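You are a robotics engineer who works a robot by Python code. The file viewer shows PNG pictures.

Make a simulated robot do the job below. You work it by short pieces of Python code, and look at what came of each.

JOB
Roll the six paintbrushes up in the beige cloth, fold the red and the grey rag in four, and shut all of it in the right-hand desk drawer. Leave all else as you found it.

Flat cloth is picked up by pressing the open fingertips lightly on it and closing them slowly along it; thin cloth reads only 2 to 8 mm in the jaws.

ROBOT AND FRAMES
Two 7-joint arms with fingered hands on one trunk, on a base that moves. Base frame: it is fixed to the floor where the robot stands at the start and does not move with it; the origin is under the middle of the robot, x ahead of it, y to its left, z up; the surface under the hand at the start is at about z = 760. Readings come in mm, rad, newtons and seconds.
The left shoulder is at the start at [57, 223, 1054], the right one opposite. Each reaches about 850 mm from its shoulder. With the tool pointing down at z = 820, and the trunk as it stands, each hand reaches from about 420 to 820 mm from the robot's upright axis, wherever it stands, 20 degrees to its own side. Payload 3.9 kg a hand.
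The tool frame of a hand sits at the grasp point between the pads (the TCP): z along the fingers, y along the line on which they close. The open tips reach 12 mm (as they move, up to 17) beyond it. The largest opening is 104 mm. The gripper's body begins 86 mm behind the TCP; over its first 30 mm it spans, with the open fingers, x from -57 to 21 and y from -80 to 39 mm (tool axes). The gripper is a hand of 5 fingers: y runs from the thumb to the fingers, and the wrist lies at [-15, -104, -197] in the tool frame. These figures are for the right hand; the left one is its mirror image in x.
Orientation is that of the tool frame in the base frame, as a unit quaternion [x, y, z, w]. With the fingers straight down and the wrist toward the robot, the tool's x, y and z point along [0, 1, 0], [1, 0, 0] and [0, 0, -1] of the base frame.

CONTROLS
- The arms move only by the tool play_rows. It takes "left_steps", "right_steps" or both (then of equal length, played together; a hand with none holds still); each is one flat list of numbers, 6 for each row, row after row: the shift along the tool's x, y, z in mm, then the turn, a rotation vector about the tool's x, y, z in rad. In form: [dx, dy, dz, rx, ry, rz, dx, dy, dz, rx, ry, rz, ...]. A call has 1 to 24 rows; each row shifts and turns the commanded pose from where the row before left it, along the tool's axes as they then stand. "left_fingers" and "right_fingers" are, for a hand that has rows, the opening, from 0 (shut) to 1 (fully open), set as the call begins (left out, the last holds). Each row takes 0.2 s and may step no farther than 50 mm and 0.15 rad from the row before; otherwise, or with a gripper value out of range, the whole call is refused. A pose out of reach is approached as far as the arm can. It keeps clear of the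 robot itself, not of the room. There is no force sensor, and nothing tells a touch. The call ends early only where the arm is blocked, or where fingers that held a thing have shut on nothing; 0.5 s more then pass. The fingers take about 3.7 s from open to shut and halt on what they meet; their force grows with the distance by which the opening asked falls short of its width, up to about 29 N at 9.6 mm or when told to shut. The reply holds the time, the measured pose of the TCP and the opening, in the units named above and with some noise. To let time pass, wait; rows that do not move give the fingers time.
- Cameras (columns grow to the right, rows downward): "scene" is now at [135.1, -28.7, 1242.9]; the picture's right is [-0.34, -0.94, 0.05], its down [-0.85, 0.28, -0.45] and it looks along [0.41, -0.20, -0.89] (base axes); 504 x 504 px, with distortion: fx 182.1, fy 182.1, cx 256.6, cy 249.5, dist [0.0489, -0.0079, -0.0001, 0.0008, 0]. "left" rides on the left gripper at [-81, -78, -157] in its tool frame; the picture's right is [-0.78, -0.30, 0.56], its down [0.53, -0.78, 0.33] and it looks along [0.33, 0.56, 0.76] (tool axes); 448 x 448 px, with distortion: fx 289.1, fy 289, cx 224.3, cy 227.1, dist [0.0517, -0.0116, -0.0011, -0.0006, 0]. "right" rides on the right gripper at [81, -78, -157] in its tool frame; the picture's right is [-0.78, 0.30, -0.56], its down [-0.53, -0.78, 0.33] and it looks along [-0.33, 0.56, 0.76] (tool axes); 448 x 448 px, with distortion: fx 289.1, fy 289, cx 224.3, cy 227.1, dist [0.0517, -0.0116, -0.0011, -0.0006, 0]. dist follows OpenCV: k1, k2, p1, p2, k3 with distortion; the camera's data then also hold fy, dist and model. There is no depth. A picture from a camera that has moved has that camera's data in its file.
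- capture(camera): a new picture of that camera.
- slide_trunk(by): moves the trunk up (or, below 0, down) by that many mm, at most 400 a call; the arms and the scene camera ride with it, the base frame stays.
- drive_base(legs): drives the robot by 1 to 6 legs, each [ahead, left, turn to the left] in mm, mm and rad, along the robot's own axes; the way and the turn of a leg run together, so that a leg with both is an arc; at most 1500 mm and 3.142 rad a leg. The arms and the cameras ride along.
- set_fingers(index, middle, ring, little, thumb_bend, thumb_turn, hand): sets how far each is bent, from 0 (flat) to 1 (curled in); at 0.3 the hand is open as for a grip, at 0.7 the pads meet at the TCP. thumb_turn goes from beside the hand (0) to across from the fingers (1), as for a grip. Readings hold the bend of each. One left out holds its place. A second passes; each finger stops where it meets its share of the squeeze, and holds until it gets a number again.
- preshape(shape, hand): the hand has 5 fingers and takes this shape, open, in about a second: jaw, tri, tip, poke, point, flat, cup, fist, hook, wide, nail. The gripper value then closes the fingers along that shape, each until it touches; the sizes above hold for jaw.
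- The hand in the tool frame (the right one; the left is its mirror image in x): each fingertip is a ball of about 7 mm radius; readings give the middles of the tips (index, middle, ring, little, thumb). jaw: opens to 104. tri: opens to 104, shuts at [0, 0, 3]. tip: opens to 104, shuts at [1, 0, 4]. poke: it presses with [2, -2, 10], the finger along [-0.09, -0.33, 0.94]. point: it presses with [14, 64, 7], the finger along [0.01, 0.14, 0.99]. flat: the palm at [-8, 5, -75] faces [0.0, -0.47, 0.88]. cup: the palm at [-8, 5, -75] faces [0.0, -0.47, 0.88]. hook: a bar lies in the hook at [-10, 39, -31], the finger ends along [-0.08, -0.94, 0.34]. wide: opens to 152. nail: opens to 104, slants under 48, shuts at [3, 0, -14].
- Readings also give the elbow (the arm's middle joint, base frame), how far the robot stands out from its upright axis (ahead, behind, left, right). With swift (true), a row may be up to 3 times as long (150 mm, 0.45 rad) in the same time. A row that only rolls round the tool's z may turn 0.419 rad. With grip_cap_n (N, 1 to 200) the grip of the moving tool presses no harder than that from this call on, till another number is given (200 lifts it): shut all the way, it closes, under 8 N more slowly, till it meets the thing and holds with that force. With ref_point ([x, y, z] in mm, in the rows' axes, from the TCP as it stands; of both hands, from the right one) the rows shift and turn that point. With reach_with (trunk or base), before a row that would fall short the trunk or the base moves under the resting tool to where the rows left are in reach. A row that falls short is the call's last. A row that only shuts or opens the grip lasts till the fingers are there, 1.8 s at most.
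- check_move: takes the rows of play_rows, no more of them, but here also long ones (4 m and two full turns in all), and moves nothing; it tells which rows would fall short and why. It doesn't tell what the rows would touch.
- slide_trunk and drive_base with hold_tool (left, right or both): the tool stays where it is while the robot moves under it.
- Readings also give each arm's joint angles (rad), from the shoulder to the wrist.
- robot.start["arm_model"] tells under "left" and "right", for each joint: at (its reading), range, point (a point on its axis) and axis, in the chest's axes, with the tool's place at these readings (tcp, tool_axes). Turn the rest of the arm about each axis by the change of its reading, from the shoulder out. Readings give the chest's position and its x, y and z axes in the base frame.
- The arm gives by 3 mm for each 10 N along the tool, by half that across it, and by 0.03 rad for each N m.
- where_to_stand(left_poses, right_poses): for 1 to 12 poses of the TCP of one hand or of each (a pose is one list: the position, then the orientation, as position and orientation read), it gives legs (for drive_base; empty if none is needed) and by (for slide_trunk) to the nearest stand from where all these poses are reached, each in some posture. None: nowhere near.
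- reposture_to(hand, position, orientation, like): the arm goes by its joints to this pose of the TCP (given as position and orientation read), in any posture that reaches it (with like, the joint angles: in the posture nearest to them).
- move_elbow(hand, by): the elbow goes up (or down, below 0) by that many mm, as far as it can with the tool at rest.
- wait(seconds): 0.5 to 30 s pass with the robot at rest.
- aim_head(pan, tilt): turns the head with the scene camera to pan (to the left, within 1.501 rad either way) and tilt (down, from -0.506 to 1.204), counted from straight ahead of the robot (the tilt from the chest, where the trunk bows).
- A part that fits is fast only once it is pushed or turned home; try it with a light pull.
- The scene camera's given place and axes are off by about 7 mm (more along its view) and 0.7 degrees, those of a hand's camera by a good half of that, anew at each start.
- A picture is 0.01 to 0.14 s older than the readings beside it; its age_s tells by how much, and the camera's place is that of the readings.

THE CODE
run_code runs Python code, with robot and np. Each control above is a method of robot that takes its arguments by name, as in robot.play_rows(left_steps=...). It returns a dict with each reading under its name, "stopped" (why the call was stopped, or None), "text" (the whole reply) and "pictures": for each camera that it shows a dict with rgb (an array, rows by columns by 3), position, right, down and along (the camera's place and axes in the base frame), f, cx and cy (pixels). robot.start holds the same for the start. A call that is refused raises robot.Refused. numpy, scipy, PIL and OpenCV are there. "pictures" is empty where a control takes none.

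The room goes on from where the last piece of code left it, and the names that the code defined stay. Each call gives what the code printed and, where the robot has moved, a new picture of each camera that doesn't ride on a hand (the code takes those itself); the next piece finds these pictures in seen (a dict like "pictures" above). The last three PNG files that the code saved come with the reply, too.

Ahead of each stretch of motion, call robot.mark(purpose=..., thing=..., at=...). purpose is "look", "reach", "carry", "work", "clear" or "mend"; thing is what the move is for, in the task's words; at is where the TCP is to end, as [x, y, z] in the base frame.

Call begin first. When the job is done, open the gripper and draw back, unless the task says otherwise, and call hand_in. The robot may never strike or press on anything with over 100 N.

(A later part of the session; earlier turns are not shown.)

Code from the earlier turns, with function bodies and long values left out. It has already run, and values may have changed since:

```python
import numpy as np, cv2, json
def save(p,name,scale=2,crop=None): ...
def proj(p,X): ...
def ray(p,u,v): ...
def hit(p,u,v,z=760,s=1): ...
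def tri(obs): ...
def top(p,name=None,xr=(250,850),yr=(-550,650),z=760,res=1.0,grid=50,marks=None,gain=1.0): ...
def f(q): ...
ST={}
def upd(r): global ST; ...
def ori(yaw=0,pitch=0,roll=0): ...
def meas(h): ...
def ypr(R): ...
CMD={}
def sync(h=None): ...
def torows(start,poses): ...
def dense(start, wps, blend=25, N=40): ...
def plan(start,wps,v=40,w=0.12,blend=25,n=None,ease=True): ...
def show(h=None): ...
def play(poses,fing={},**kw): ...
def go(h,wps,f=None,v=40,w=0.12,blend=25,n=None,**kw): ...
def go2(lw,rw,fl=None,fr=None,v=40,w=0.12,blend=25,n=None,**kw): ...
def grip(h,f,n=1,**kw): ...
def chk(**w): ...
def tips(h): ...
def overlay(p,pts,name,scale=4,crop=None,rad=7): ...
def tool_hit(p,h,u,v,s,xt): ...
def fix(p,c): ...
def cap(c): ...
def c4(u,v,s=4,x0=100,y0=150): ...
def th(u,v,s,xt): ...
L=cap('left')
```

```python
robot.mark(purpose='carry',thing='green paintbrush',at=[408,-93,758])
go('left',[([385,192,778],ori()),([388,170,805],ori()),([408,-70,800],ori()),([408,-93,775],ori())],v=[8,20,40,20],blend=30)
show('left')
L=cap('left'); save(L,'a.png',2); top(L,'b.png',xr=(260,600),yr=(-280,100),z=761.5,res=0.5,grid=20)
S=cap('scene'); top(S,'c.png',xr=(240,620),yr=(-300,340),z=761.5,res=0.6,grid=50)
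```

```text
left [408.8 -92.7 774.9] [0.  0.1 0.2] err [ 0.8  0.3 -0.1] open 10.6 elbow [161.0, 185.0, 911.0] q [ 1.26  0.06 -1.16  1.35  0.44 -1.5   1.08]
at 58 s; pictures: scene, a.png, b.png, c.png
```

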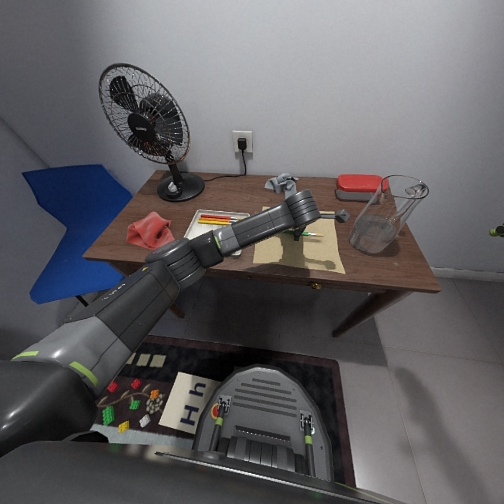

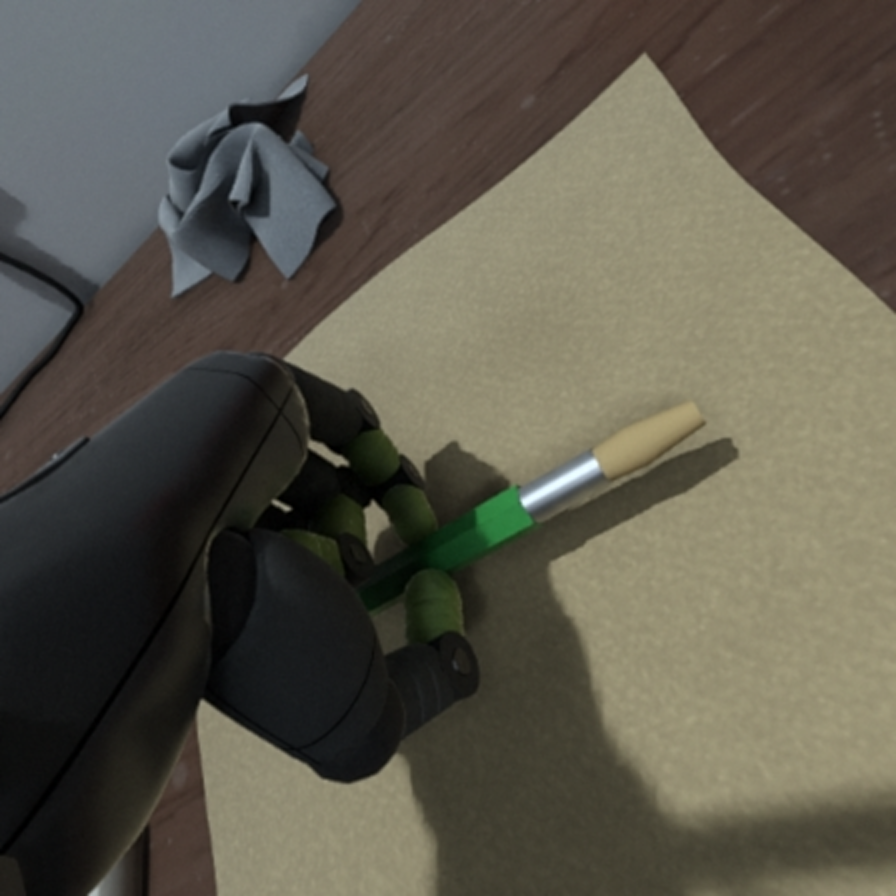

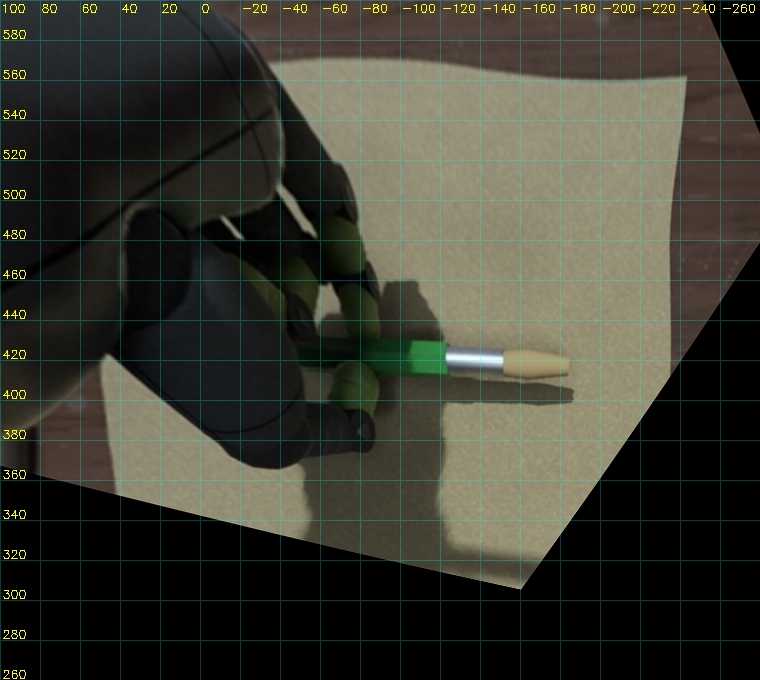

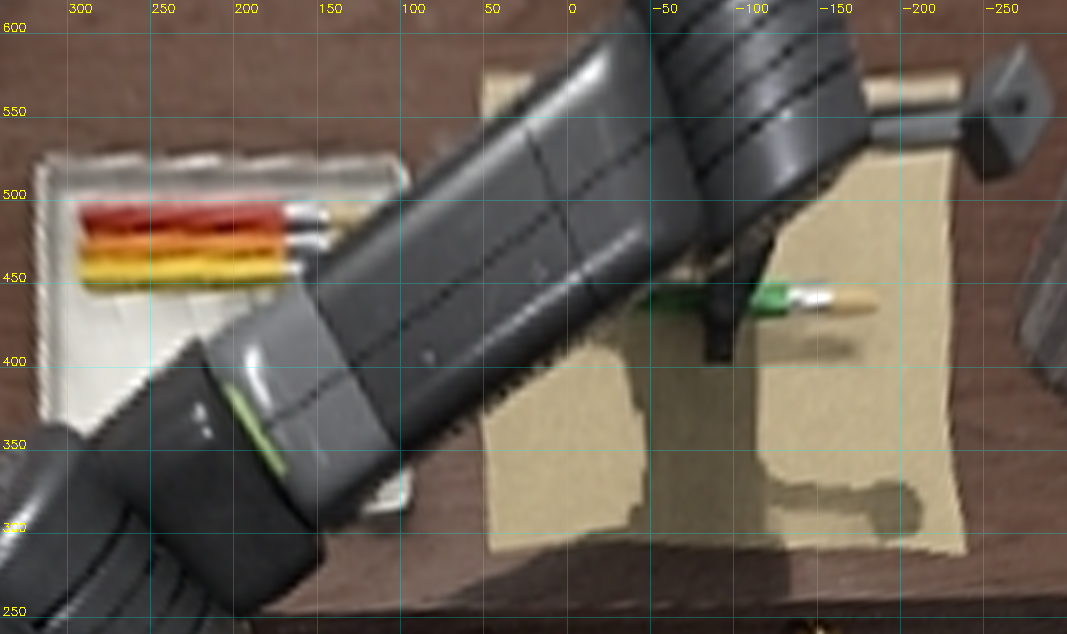

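```python
go('left',[([408,-91,757.5],ori())],v=8)
show('left')
robot.mark(purpose='clear',thing='green paintbrush',at=[408,-91,790])
grip('left',22/104,n=1)
go('left',[([408,-91,785],ori())],v=14,n=2)
robot.mark(purpose='reach',thing='yellow paintbrush',at=[419,187,790])
go('left',[([410,-60,810],ori()),([419,170,815],ori(0,10)),([419,187,802],ori(0,10))],f=54/104,v=40,blend=30)
show('left'); print(ST['left_fingertips']); print(tips('left')[[0,4]])
L=cap('left'); overlay(L,tips('left')[[0,4]],'b.png',4,(100,120,340,400))
S=cap('scene'); top(S,'c.png',xr=(240,620),yr=(-300,340),z=767,res=0.6,grid=50)
```

```text
left [408.3 -91.3 757.4] [0.  0.1 0.2] err [ 0.3 -0.3 -0.1] open 10.6 elbow [157.0, 186.0, 903.0] q [ 1.23  0.06 -1.17  1.34  0.41 -1.47  1.09]
left [419.3 187.1 801.7] [-0.1 10.1 -0.2] err [ 0.3  0.1 -0.3] open 54.2 elbow [108.0, 368.0, 931.0] q [ 1.22  0.64 -0.9   1.51  0.84 -1.48  0.63]
[[0.0, 33.7, -8.8], [9.6, -4.3, -47.0], [25.4, -6.8, -55.2], [35.9, -8.5, -61.9], [-0.8, -35.5, -10.1]]
[[454.  187.1 804.5]
 [386.1 186.4 817.8]]
at 64 s; pictures: scene, b.png, c.png
```

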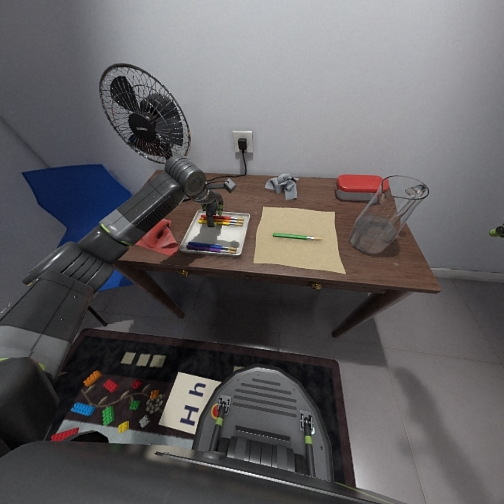

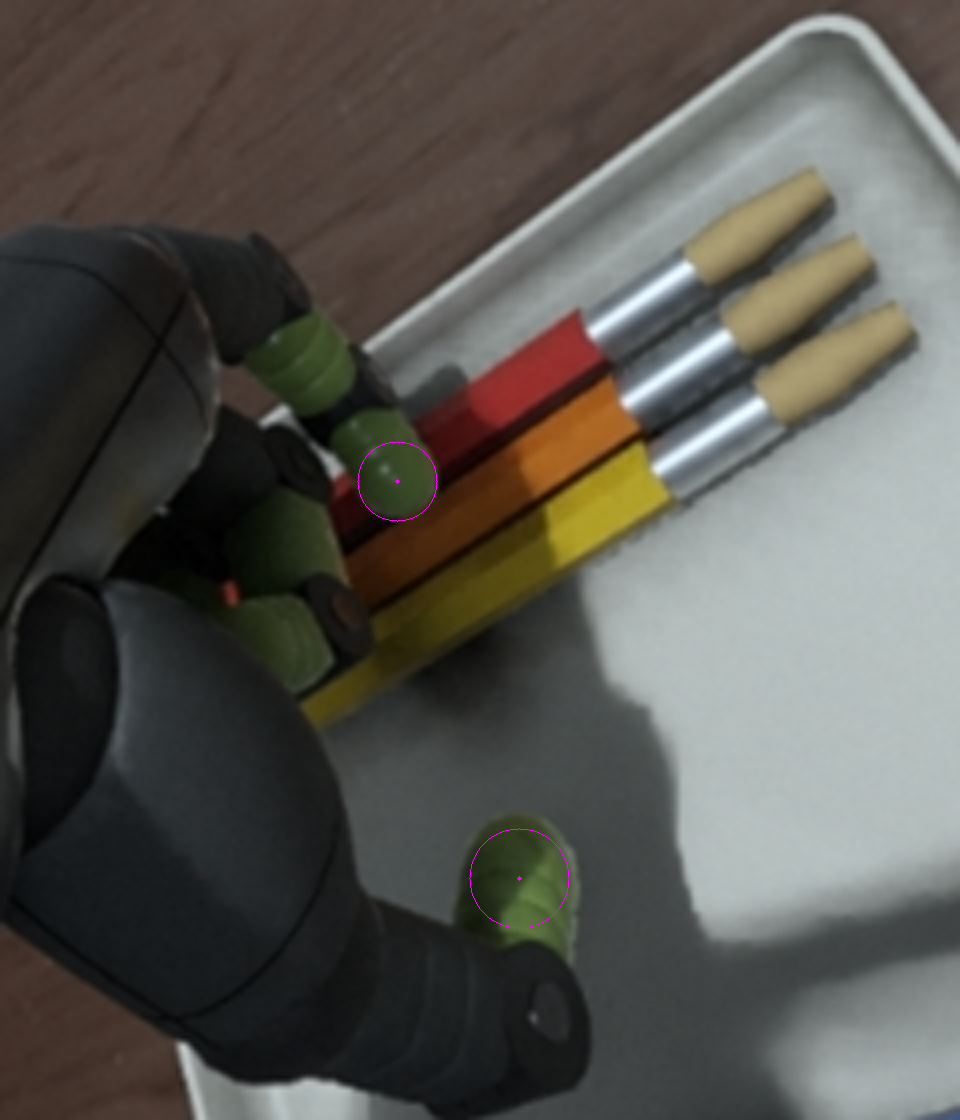

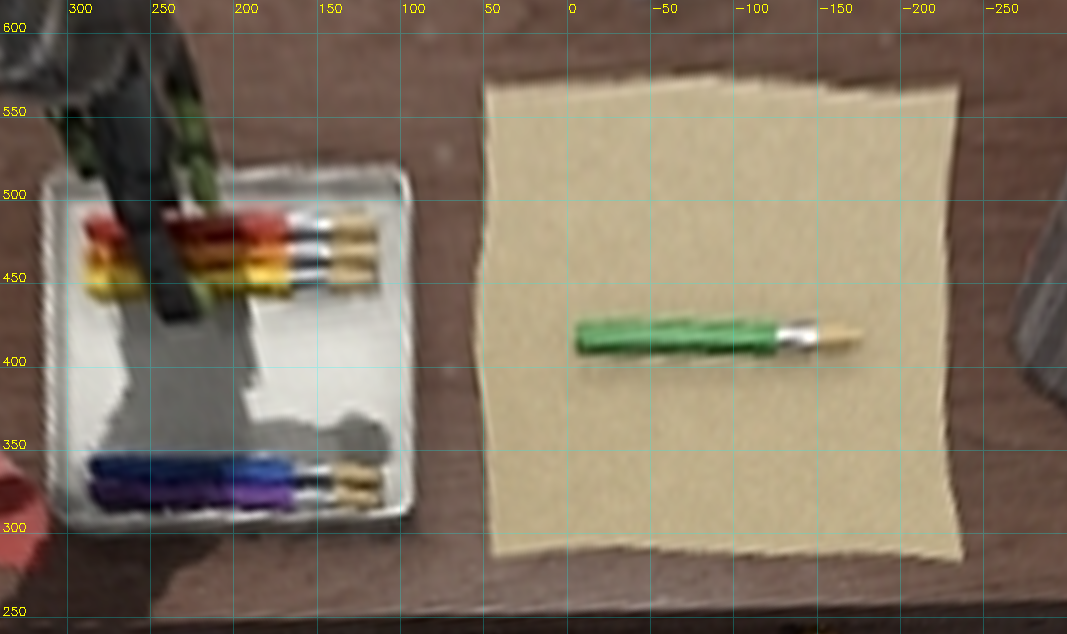

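```python
go('left',[([404,187,806],ori(0,13))],f=88/104,n=6)
show('left'); print(ST['left_fingertips']); print(tips('left')[[0,4]])
def tipgo(h,i,pts,R,**kw):
    off=R.apply(np.array(ST[h+'_fingertips'][i]))
    return go(h,[(np.array(p)-off,R) for p in pts],**kw)
tipgo('left',0,[[450.5,187,781]],ori(0,13),v=6)
show('left'); print(tips('left')[[0,4]])
L=cap('left'); overlay(L,tips('left')[[0,4]],'b.png',5,(130,120,330,300))
```

```text
left [404.9 187.2 805.9] [ 0.  12.8  0.2] err [ 0.9  0.2 -0.1] open 87.2 elbow [108.0, 370.0, 934.0] q [ 1.22  0.65 -0.89  1.53  0.88 -1.54  0.64]
[[-0.4, 50.7, 4.6], [9.6, -4.3, -47.0], [25.4, -6.8, -55.2], [35.9, -8.5, -61.9], [0.1, -51.9, 2.5]]
[[453.3 186.8 790.2]
 [353.7 187.3 815. ]]
left [403.2 187.  798.5] [ 0.  12.7  0.2] err [ 1.1 -0.4  1.6] open 87.2 elbow [105.0, 371.0, 930.0] q [ 1.21  0.65 -0.9   1.54  0.87 -1.53  0.64]
[[451.7 186.6 782.9]
 [352.  187.1 807.4]]
at 67 s; pictures: scene, b.png
```

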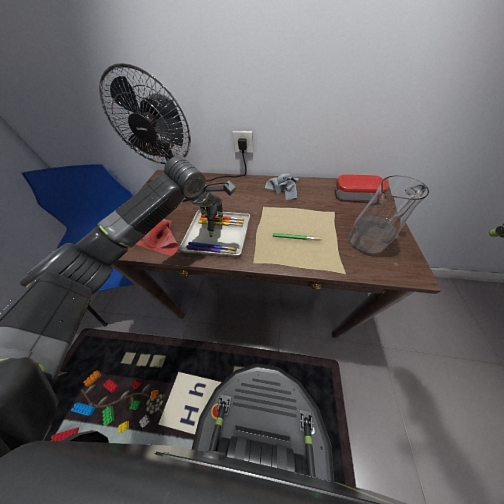

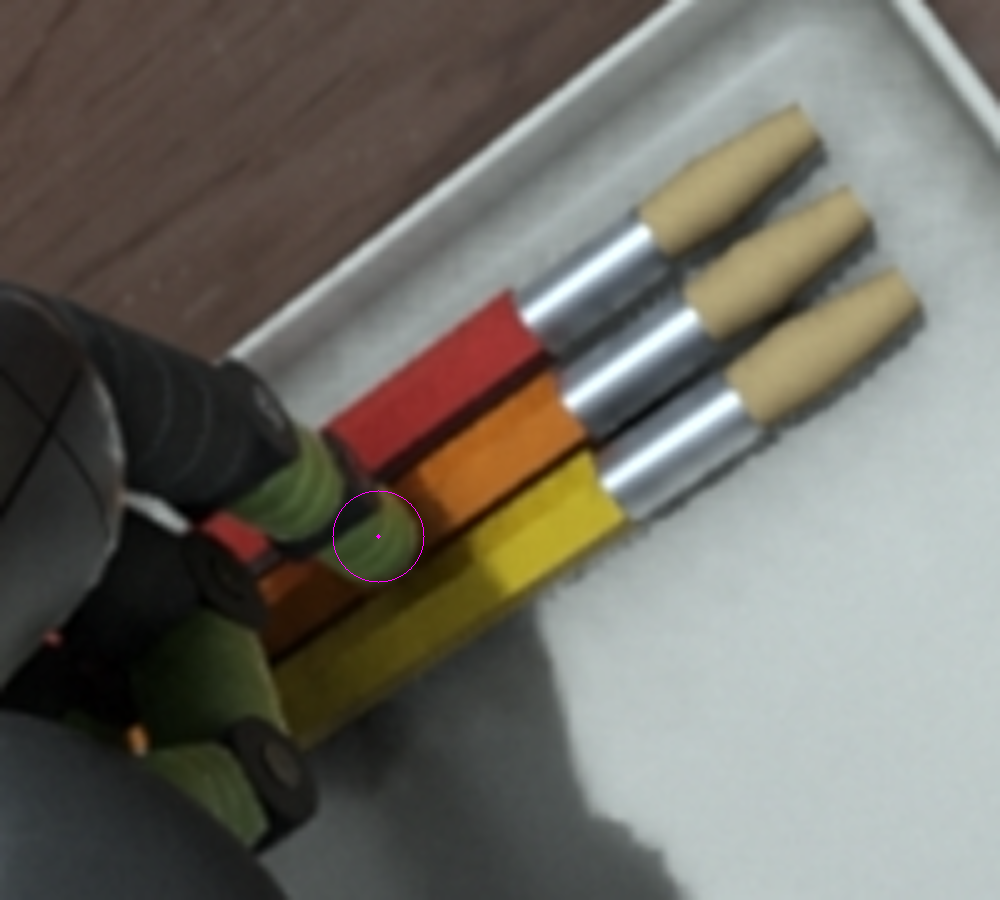

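```python
robot.mark(purpose='work',thing='yellow paintbrush',at=[356,187,791])
tipgo('left',0,[[446,187,781],[434,187,776.5],[402,187,776]],ori(0,13),v=[4,5,10],blend=3)
show('left'); print(tips('left')[[0,4]])
L=cap('left'); save(L,'b.png',2); top(L,'a.png',xr=(280,520),yr=(50,320),z=768.5,res=0.3,grid=20)
```

```text
left [356.5 187.8 795.5] [ 0.1 12.1  0.1] err [2.9 0.4 3.6] open 87.2 elbow [78.0, 399.0, 925.0] q [ 1.14  0.76 -0.89  1.76  0.88 -1.55  0.75]
[[405.1 187.5 780.4]
 [305.2 187.8 803.9]]
at 69 s; pictures: scene, b.png, a.png
```

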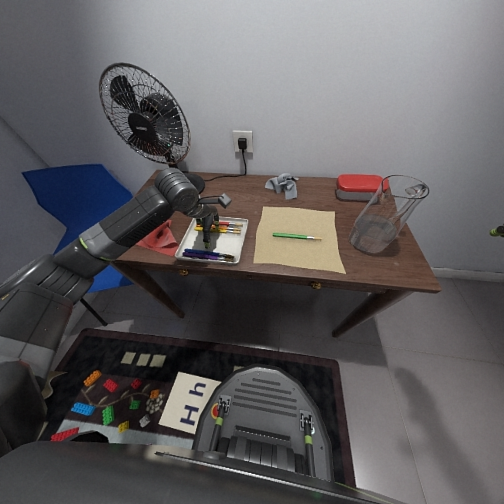

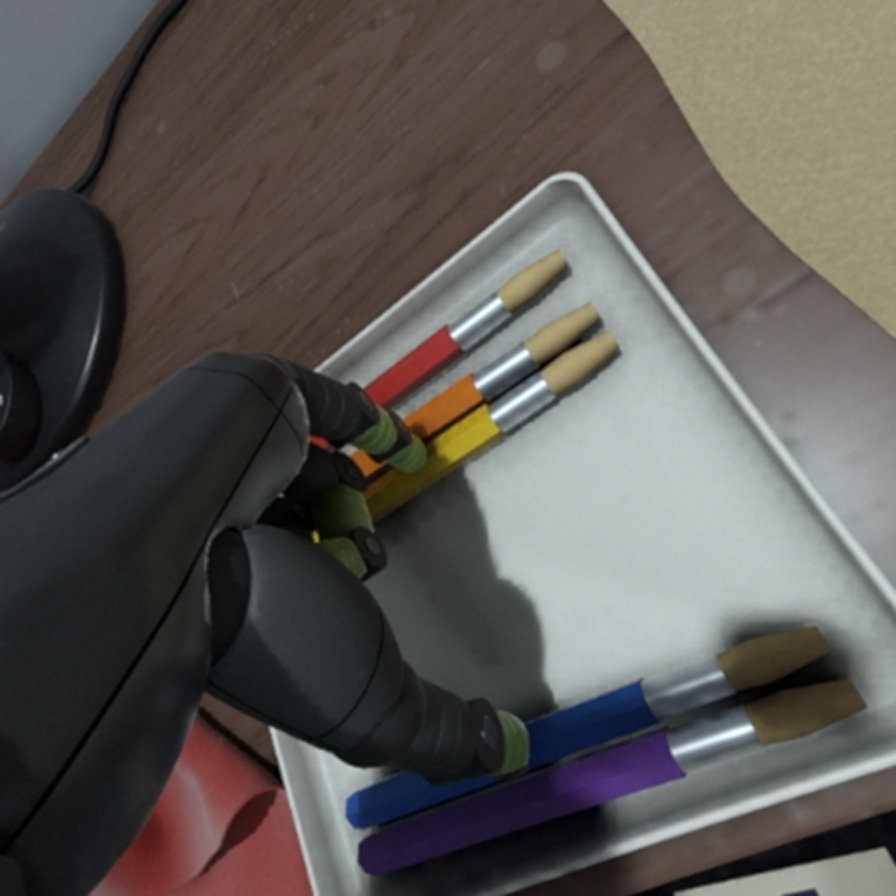

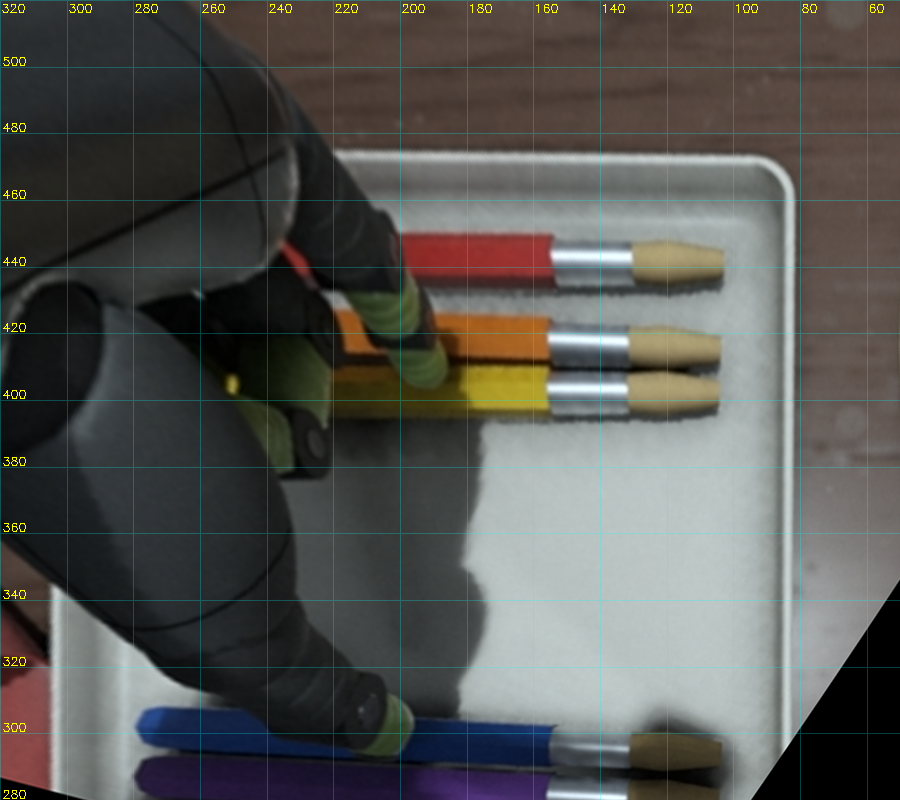

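```python
robot.mark(purpose='mend',thing='tray',at=[392,187,793])
tipgo('left',0,[[440,187,776.5]],ori(0,13),v=8)
show('left'); print(tips('left')[[0,4]])
L=cap('left'); save(L,'b.png',2); top(L,'a.png',xr=(280,520),yr=(50,320),z=768.5,res=0.3,grid=20)
```

```text
left [392.8 187.  792.9] [ 0.1 13.2  0. ] err [ 1.2 -0.4  0.5] open 88.2 elbow [99.0, 378.0, 927.9] q [ 1.19  0.68 -0.9   1.58  0.88 -1.53  0.67]
[[441.1 186.7 776.9]
 [341.7 187.  802.3]]
at 70 s; pictures: scene, b.png, a.png
```

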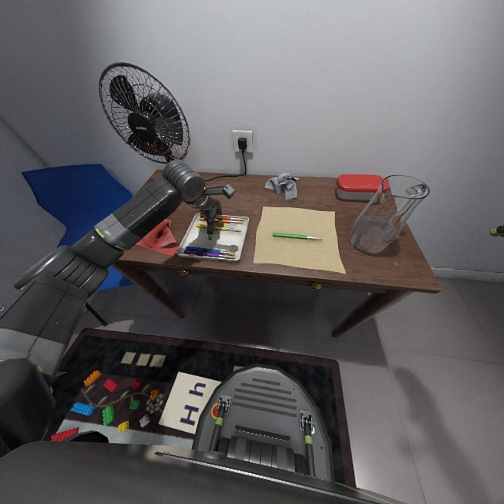

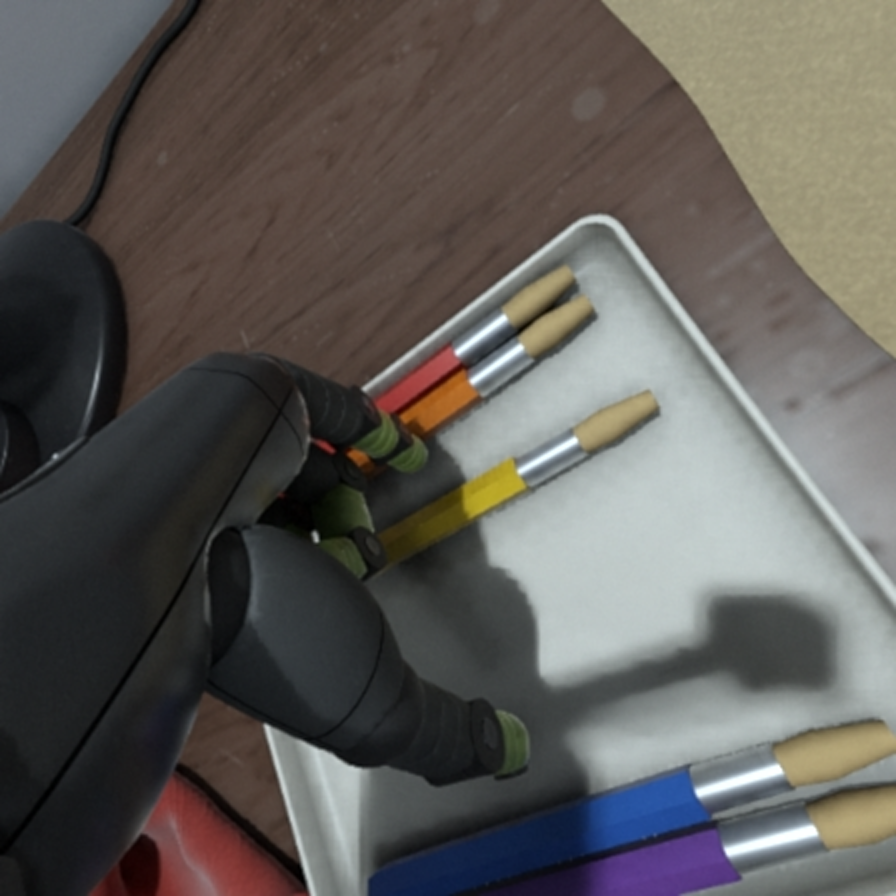

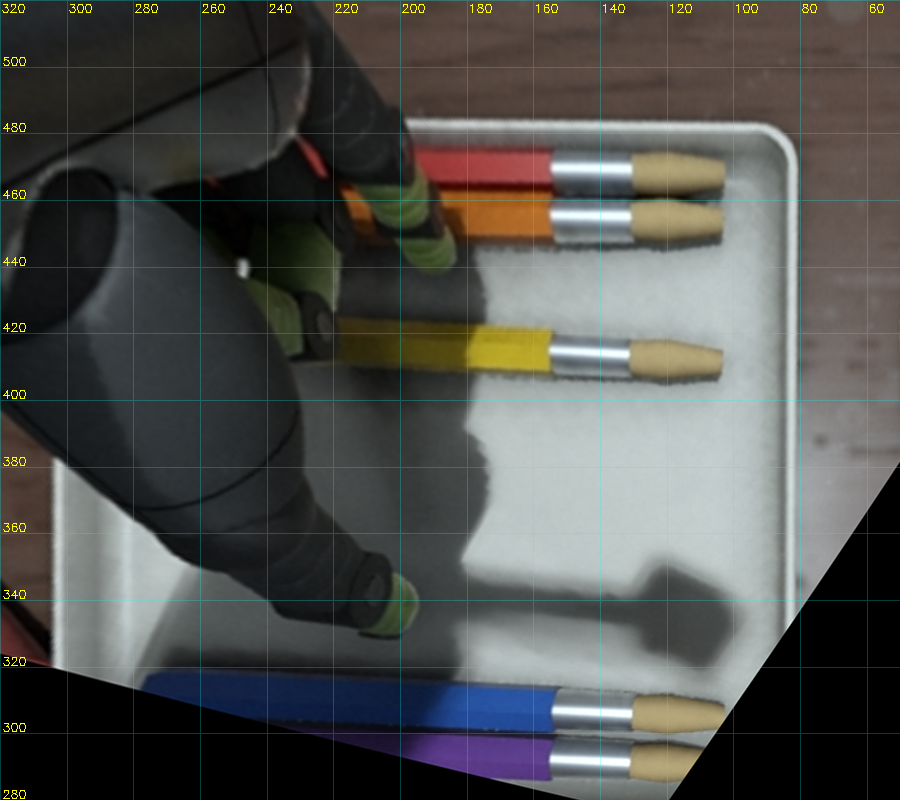

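```python
tipgo('left',0,[[463,187,776]],ori(0,13),v=6)
show('left'); print(tips('left')[[0,4]])
L=cap('left'); save(L,'b.png',2); top(L,'a.png',xr=(280,520),yr=(50,320),z=768.5,res=0.3,grid=20)
```

```text
left [415.2 187.9 792.3] [ 0. 13.  0.] err [0.6 0.5 0.4] open 86.4 elbow [111.0, 365.0, 931.0] q [ 1.22  0.63 -0.91  1.47  0.87 -1.5   0.62]
[[465.  187.1 776.9]
 [364.1 188.  801.5]]
at 72 s; pictures: scene, b.png, a.png
```

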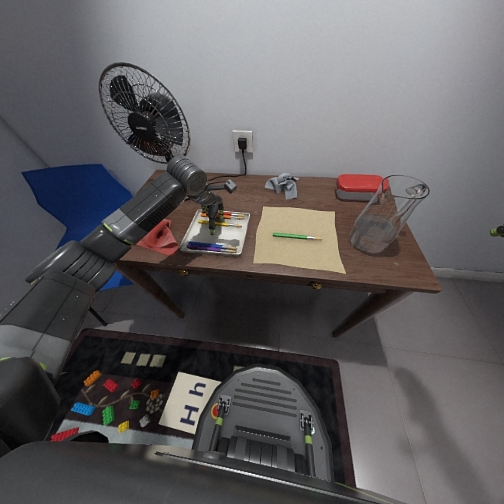

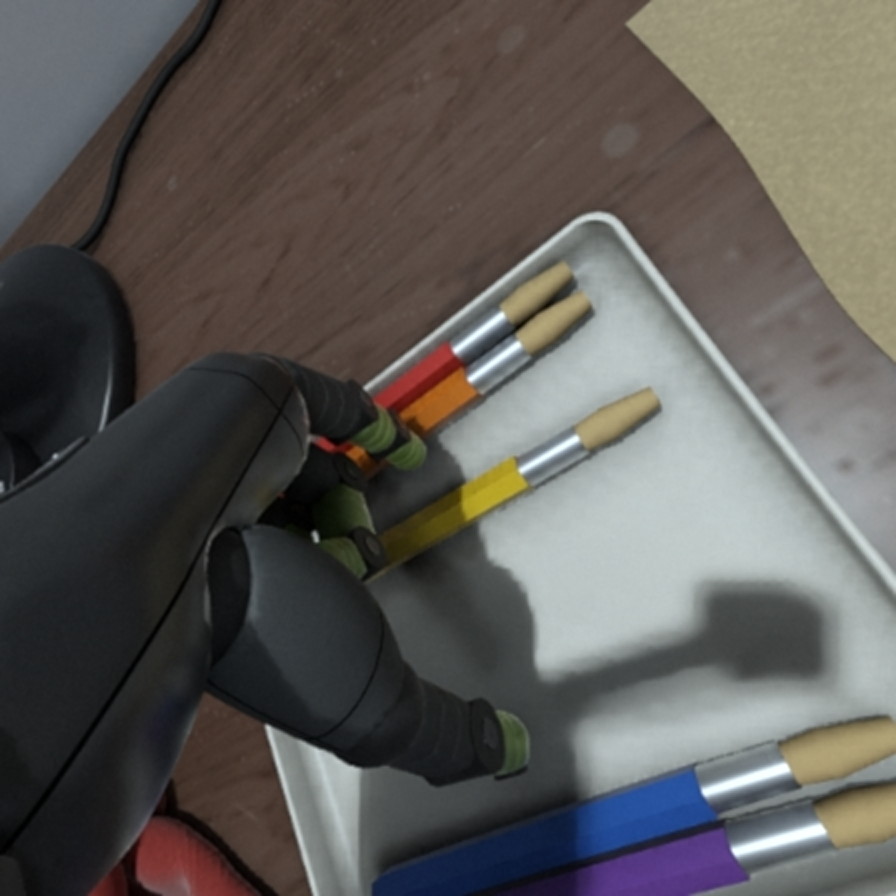

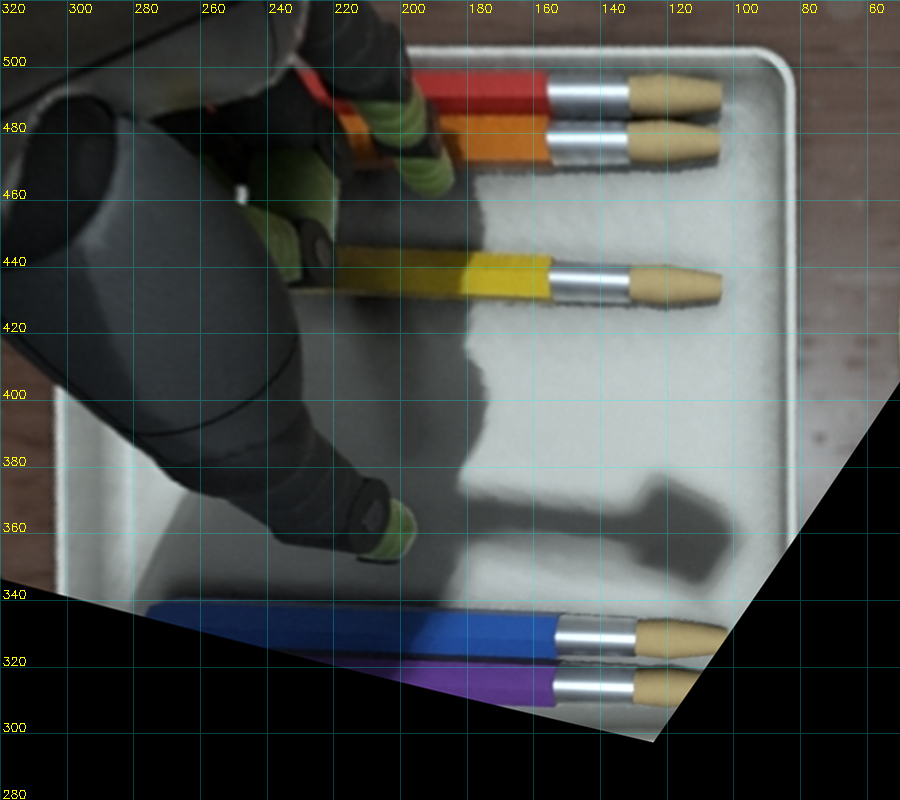

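```python
robot.mark(purpose='work',thing='yellow paintbrush',at=[372,187,791])
tipgo('left',0,[[455,187,775],[420,187,775]],ori(0,13),v=12,blend=3)
show('left')
robot.mark(purpose='reach',thing='yellow paintbrush',at=[408,190,757])
go('left',[([380,188,805],ori(0,8)),([408,191,795],ori()),([408,191,778],ori())],f=22/104,n=11,blend=10,grip_cap_n=8)
show('left')
L=cap('left'); save(L,'b.png',2); top(L,'a.png',xr=(280,520),yr=(50,320),z=768.5,res=0.3,grid=20)
```

```text
left [370.8 188.3 790.8] [ 0.  12.9  0.1] err [0.6 0.5 0.4] open 86.6 elbow [86.0, 389.0, 922.0] q [ 1.15  0.72 -0.89  1.69  0.87 -1.55  0.71]
left [408.4 191.6 778.2] [-0.2  0.1  0.1] err [0.4 0.6 0.2] open 21.4 elbow [73.0, 395.0, 912.0] q [ 1.08  0.75 -0.9   1.7   0.69 -1.32  0.75]
at 76 s; pictures: scene, b.png, a.png
```

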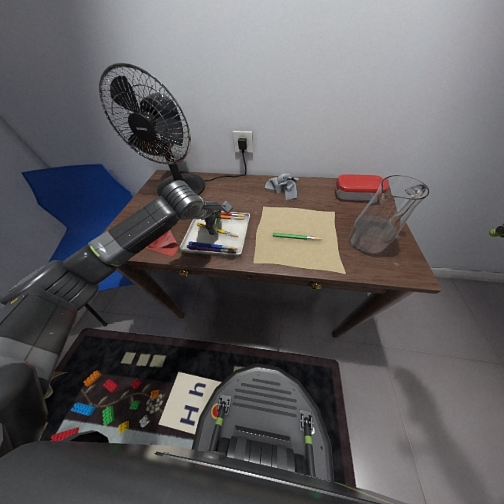

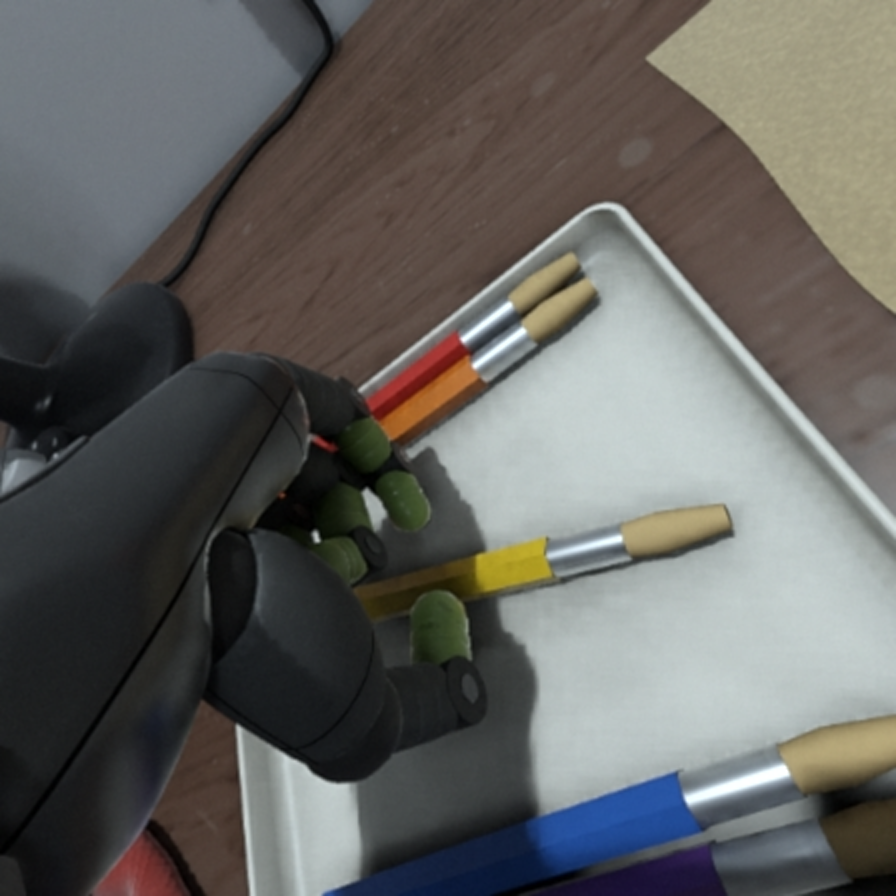

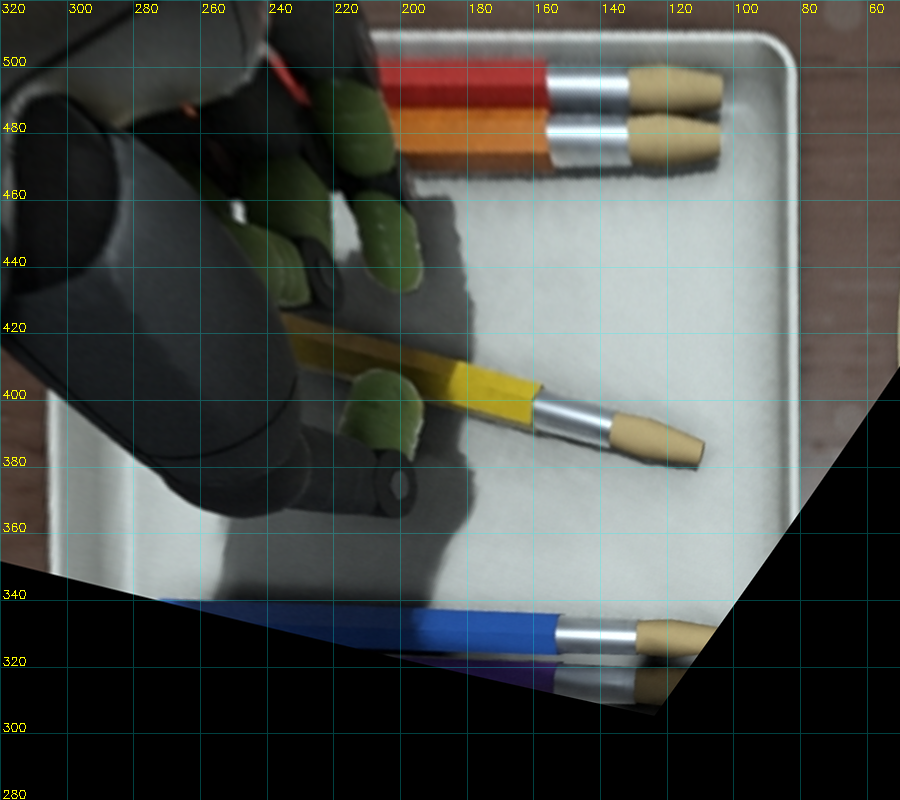

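```python
def pick(x,y,yaw):
    go('left',[([x,y,768],ori(yaw)),([x,y,755],ori(yaw))],v=[15,7],blend=4)
    show('left')
    grip('left',0,n=1,grip_cap_n=5)
    print('grip',ST['left_opening'],ST['left_fingertips'][0],ST['left_fingertips'][4])
    assert ST['left_opening']>9
def carry(x,y,yaw,tx,ty,tz,name):
    robot.mark(purpose='carry',thing=name+' paintbrush',at=[tx,ty,tz])
    go('left',[([x,y,778],ori(yaw)),([x+(tx-x)*.1,y-25,808],ori(yaw*.8)),([tx,ty+20,tz+38],ori()),([tx,ty,tz+12],ori())],v=[8,20,40,20],blend=30)
    show('left')
pick(409.5,196,-16)
carry(409.5,196,-16,423,-91,768,'yellow')
L=cap('left'); save(L,'b.png',2); top(L,'a.png',xr=(330,500),yr=(-220,20),z=767,res=0.3,grid=20)
```

```text
left [410.4 196.2 757.2] [-16.1   0.    0.2] err [0.9 0.2 2.2] open 21.8 elbow [62.0, 405.0, 912.0] q [ 1.06  0.79 -0.91  1.62  0.87 -1.12  0.4 ]
grip 11.4 [-3.9, 12.2, -13.9] [-3.2, -13.6, -15.5]
left [423.4 -91.1 780.3] [ 0.  -0.2  0. ] err [ 0.4 -0.1  0.3] open 9.3 elbow [162.0, 180.0, 912.0] q [ 1.26  0.04 -1.12  1.3   0.42 -1.48  1.03]
at 82 s; pictures: scene, b.png, a.png
```

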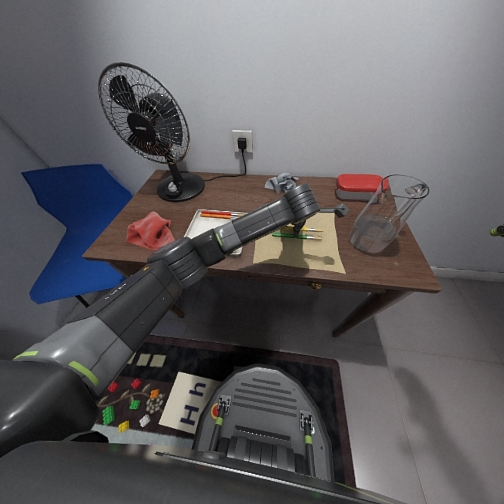

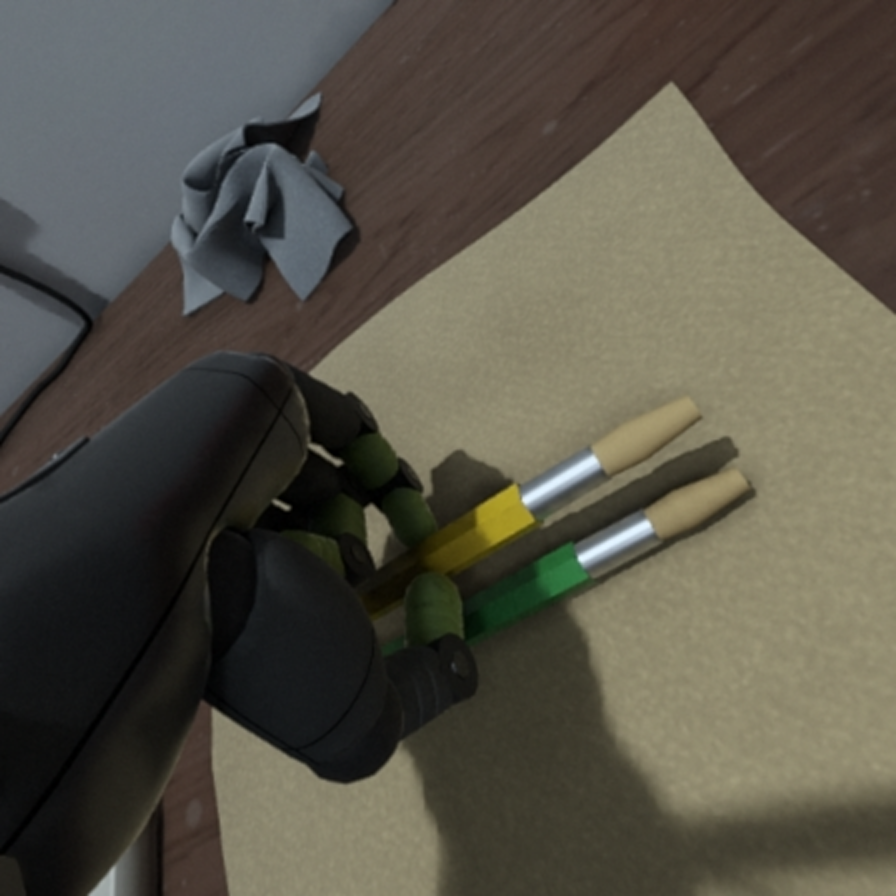

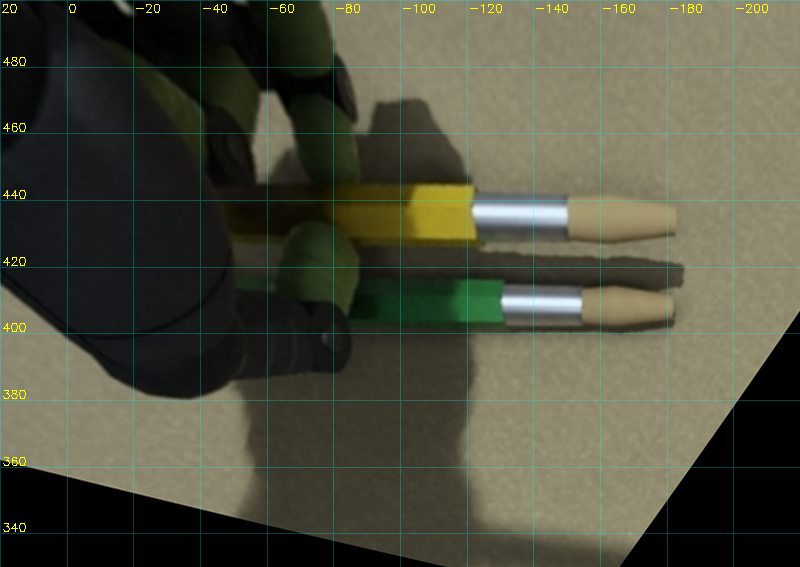

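```python
def release(name,z,nxt=None):
    p=CMD['left'][0]
    go('left',[([p[0],p[1],z],ori())],v=7)
    show('left')
    robot.mark(purpose='clear',thing=name+' paintbrush',at=[float(p[0]),float(p[1]),z+25])
    grip('left',24/104,n=1,grip_cap_n=8)
    L=cap('left'); 
    go('left',[([p[0],p[1],z+24],ori())],v=14,n=2)
    return L
Lr=release('yellow',768)
top(Lr,'a.png',xr=(330,500),yr=(-220,20),z=767,res=0.3,grid=20)
IOFF=np.array([-0.4,50.7,4.6]); TOFF=np.array([0.1,-51.9,2.5])
def tp(p,R,off): return (np.array(p,float)-R.apply(off),R)
Rr=ori(0,13)
robot.mark(purpose='reach',thing='blue paintbrush',at=[274,195,798])
go('left',[([390,-50,825],ori(0,2)),tp([322,175,812],Rr,IOFF),tp([322,195,789],Rr,IOFF)],f=88/104,v=[35,35,12],blend=30)
show('left'); print(ST['left_fingertips'][0],tips('left')[[0,4]])
L=cap('left'); overlay(L,tips('left')[[0,4]],'b.png',5,(130,120,330,300)); top(L,'c.png',xr=(270,400),yr=(60,300),z=768.5,res=0.3,grid=10)
```

```text
left [424.  -90.8 768.3] [-0.2 -0.2 -0.1] err [1.  0.2 0.3] open 9.3 elbow [160.0, 179.0, 907.0] q [ 1.24  0.04 -1.13  1.29  0.41 -1.45  1.04]
left [274.  196.2 805.2] [-0.1 12.8 -0.2] err [0.4 0.8 0.3] open 88.3 elbow [32.0, 433.0, 918.0] q [ 0.98  0.9  -0.76  2.09  0.92 -1.66  0.87]
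[0.4, 51.4, 3.6] [[323.3 196.5 790.3]
 [222.3 197.2 814.5]]
at 89 s; pictures: scene, a.png, b.png, c.png
```

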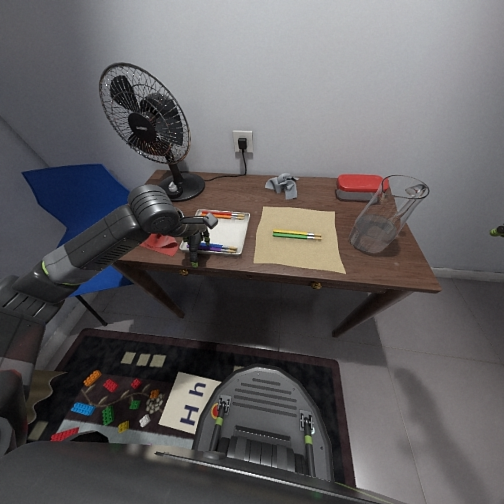

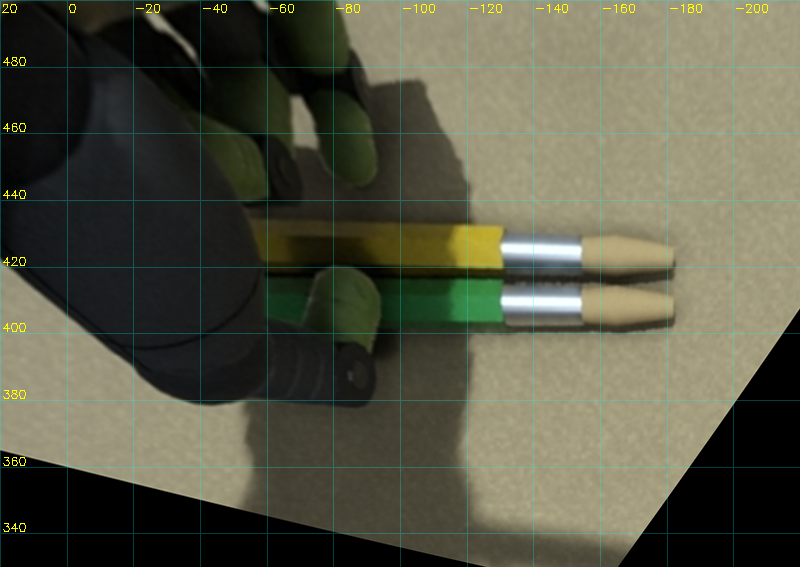

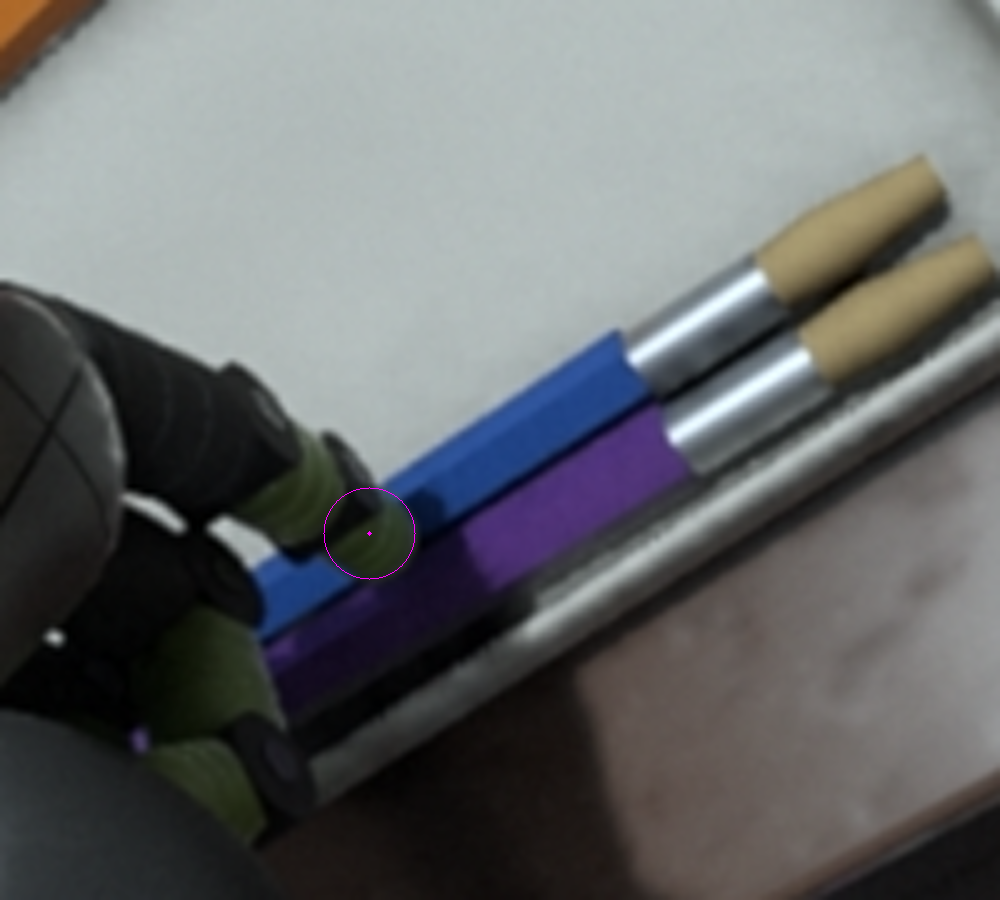

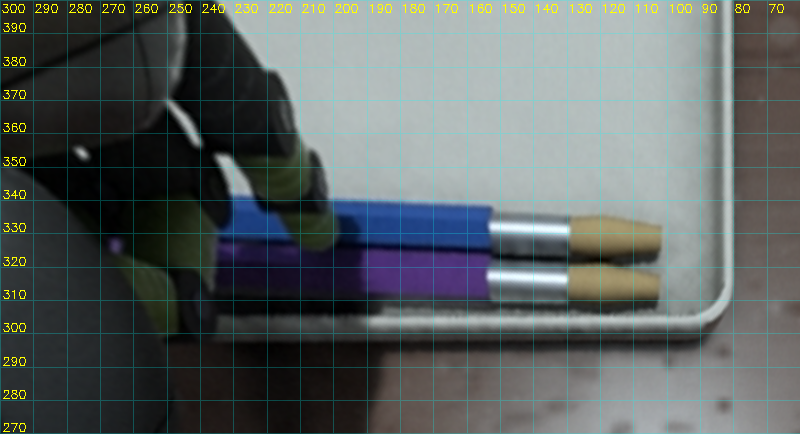

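```python
robot.mark(purpose='work',thing='blue paintbrush',at=[345,195,791])
go('left',[tp(p,Rr,IOFF) for p in [[321,194.5,780.3],[326,194.5,778.2],[333,194.5,775.5]]],v=[5,3,4],blend=1)
show('left'); print(tips('left')[[0,4]])
L=cap('left'); top(L,'c.png',xr=(270,400),yr=(60,300),z=768.5,res=0.3,grid=10)
```

```text
left [284.9 195.1 791.9] [-0.1 12.9 -0.1] err [0.3 0.2 0.5] open 88.3 elbow [34.0, 428.0, 912.0] q [ 0.97  0.88 -0.78  2.04  0.89 -1.62  0.85]
[[334.2 195.4 776.9]
 [233.2 196.1 801.3]]
at 90 s; pictures: scene, c.png
```

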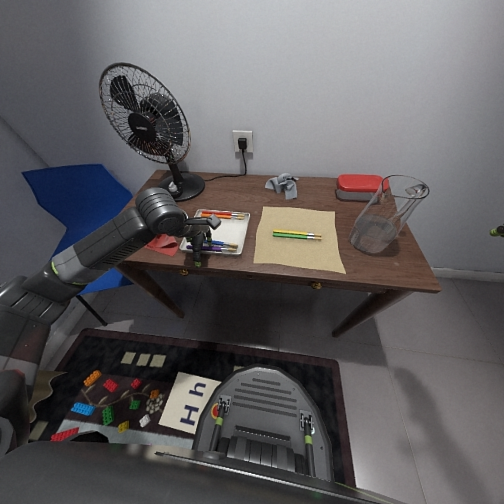

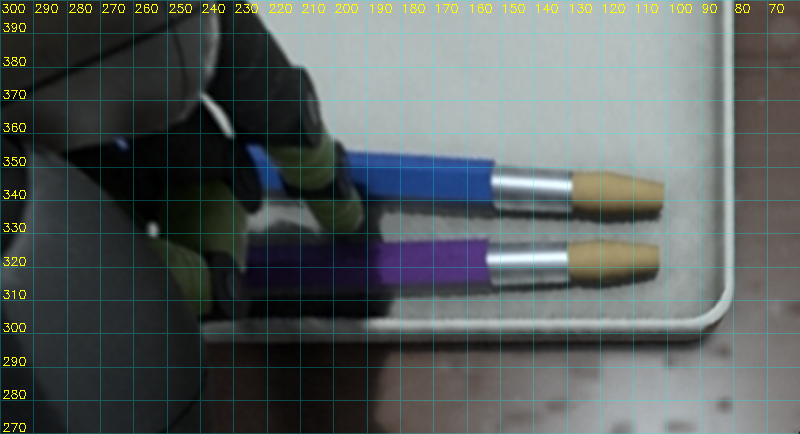

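```python
go('left',[tp([372,191,775],Rr,IOFF)],v=12)
robot.mark(purpose='reach',thing='blue paintbrush',at=[386,193,757])
go('left',[([328,191,810],ori(0,9)),([386,192,800],ori()),([386,192,778],ori())],f=22/104,n=11,blend=15,grip_cap_n=8)
show('left')
L=cap('left'); top(L,'a.png',xr=(280,520),yr=(50,320),z=768.5,res=0.3,grid=20)
```

```text
left [386.7 192.8 778. ] [-0.2 -0.1  0.1] err [0.7 0.8 0. ] open 22.2 elbow [58.0, 399.0, 896.0] q [ 0.99  0.76 -0.81  1.8   0.65 -1.37  0.75]
at 94 s; pictures: scene, a.png
```

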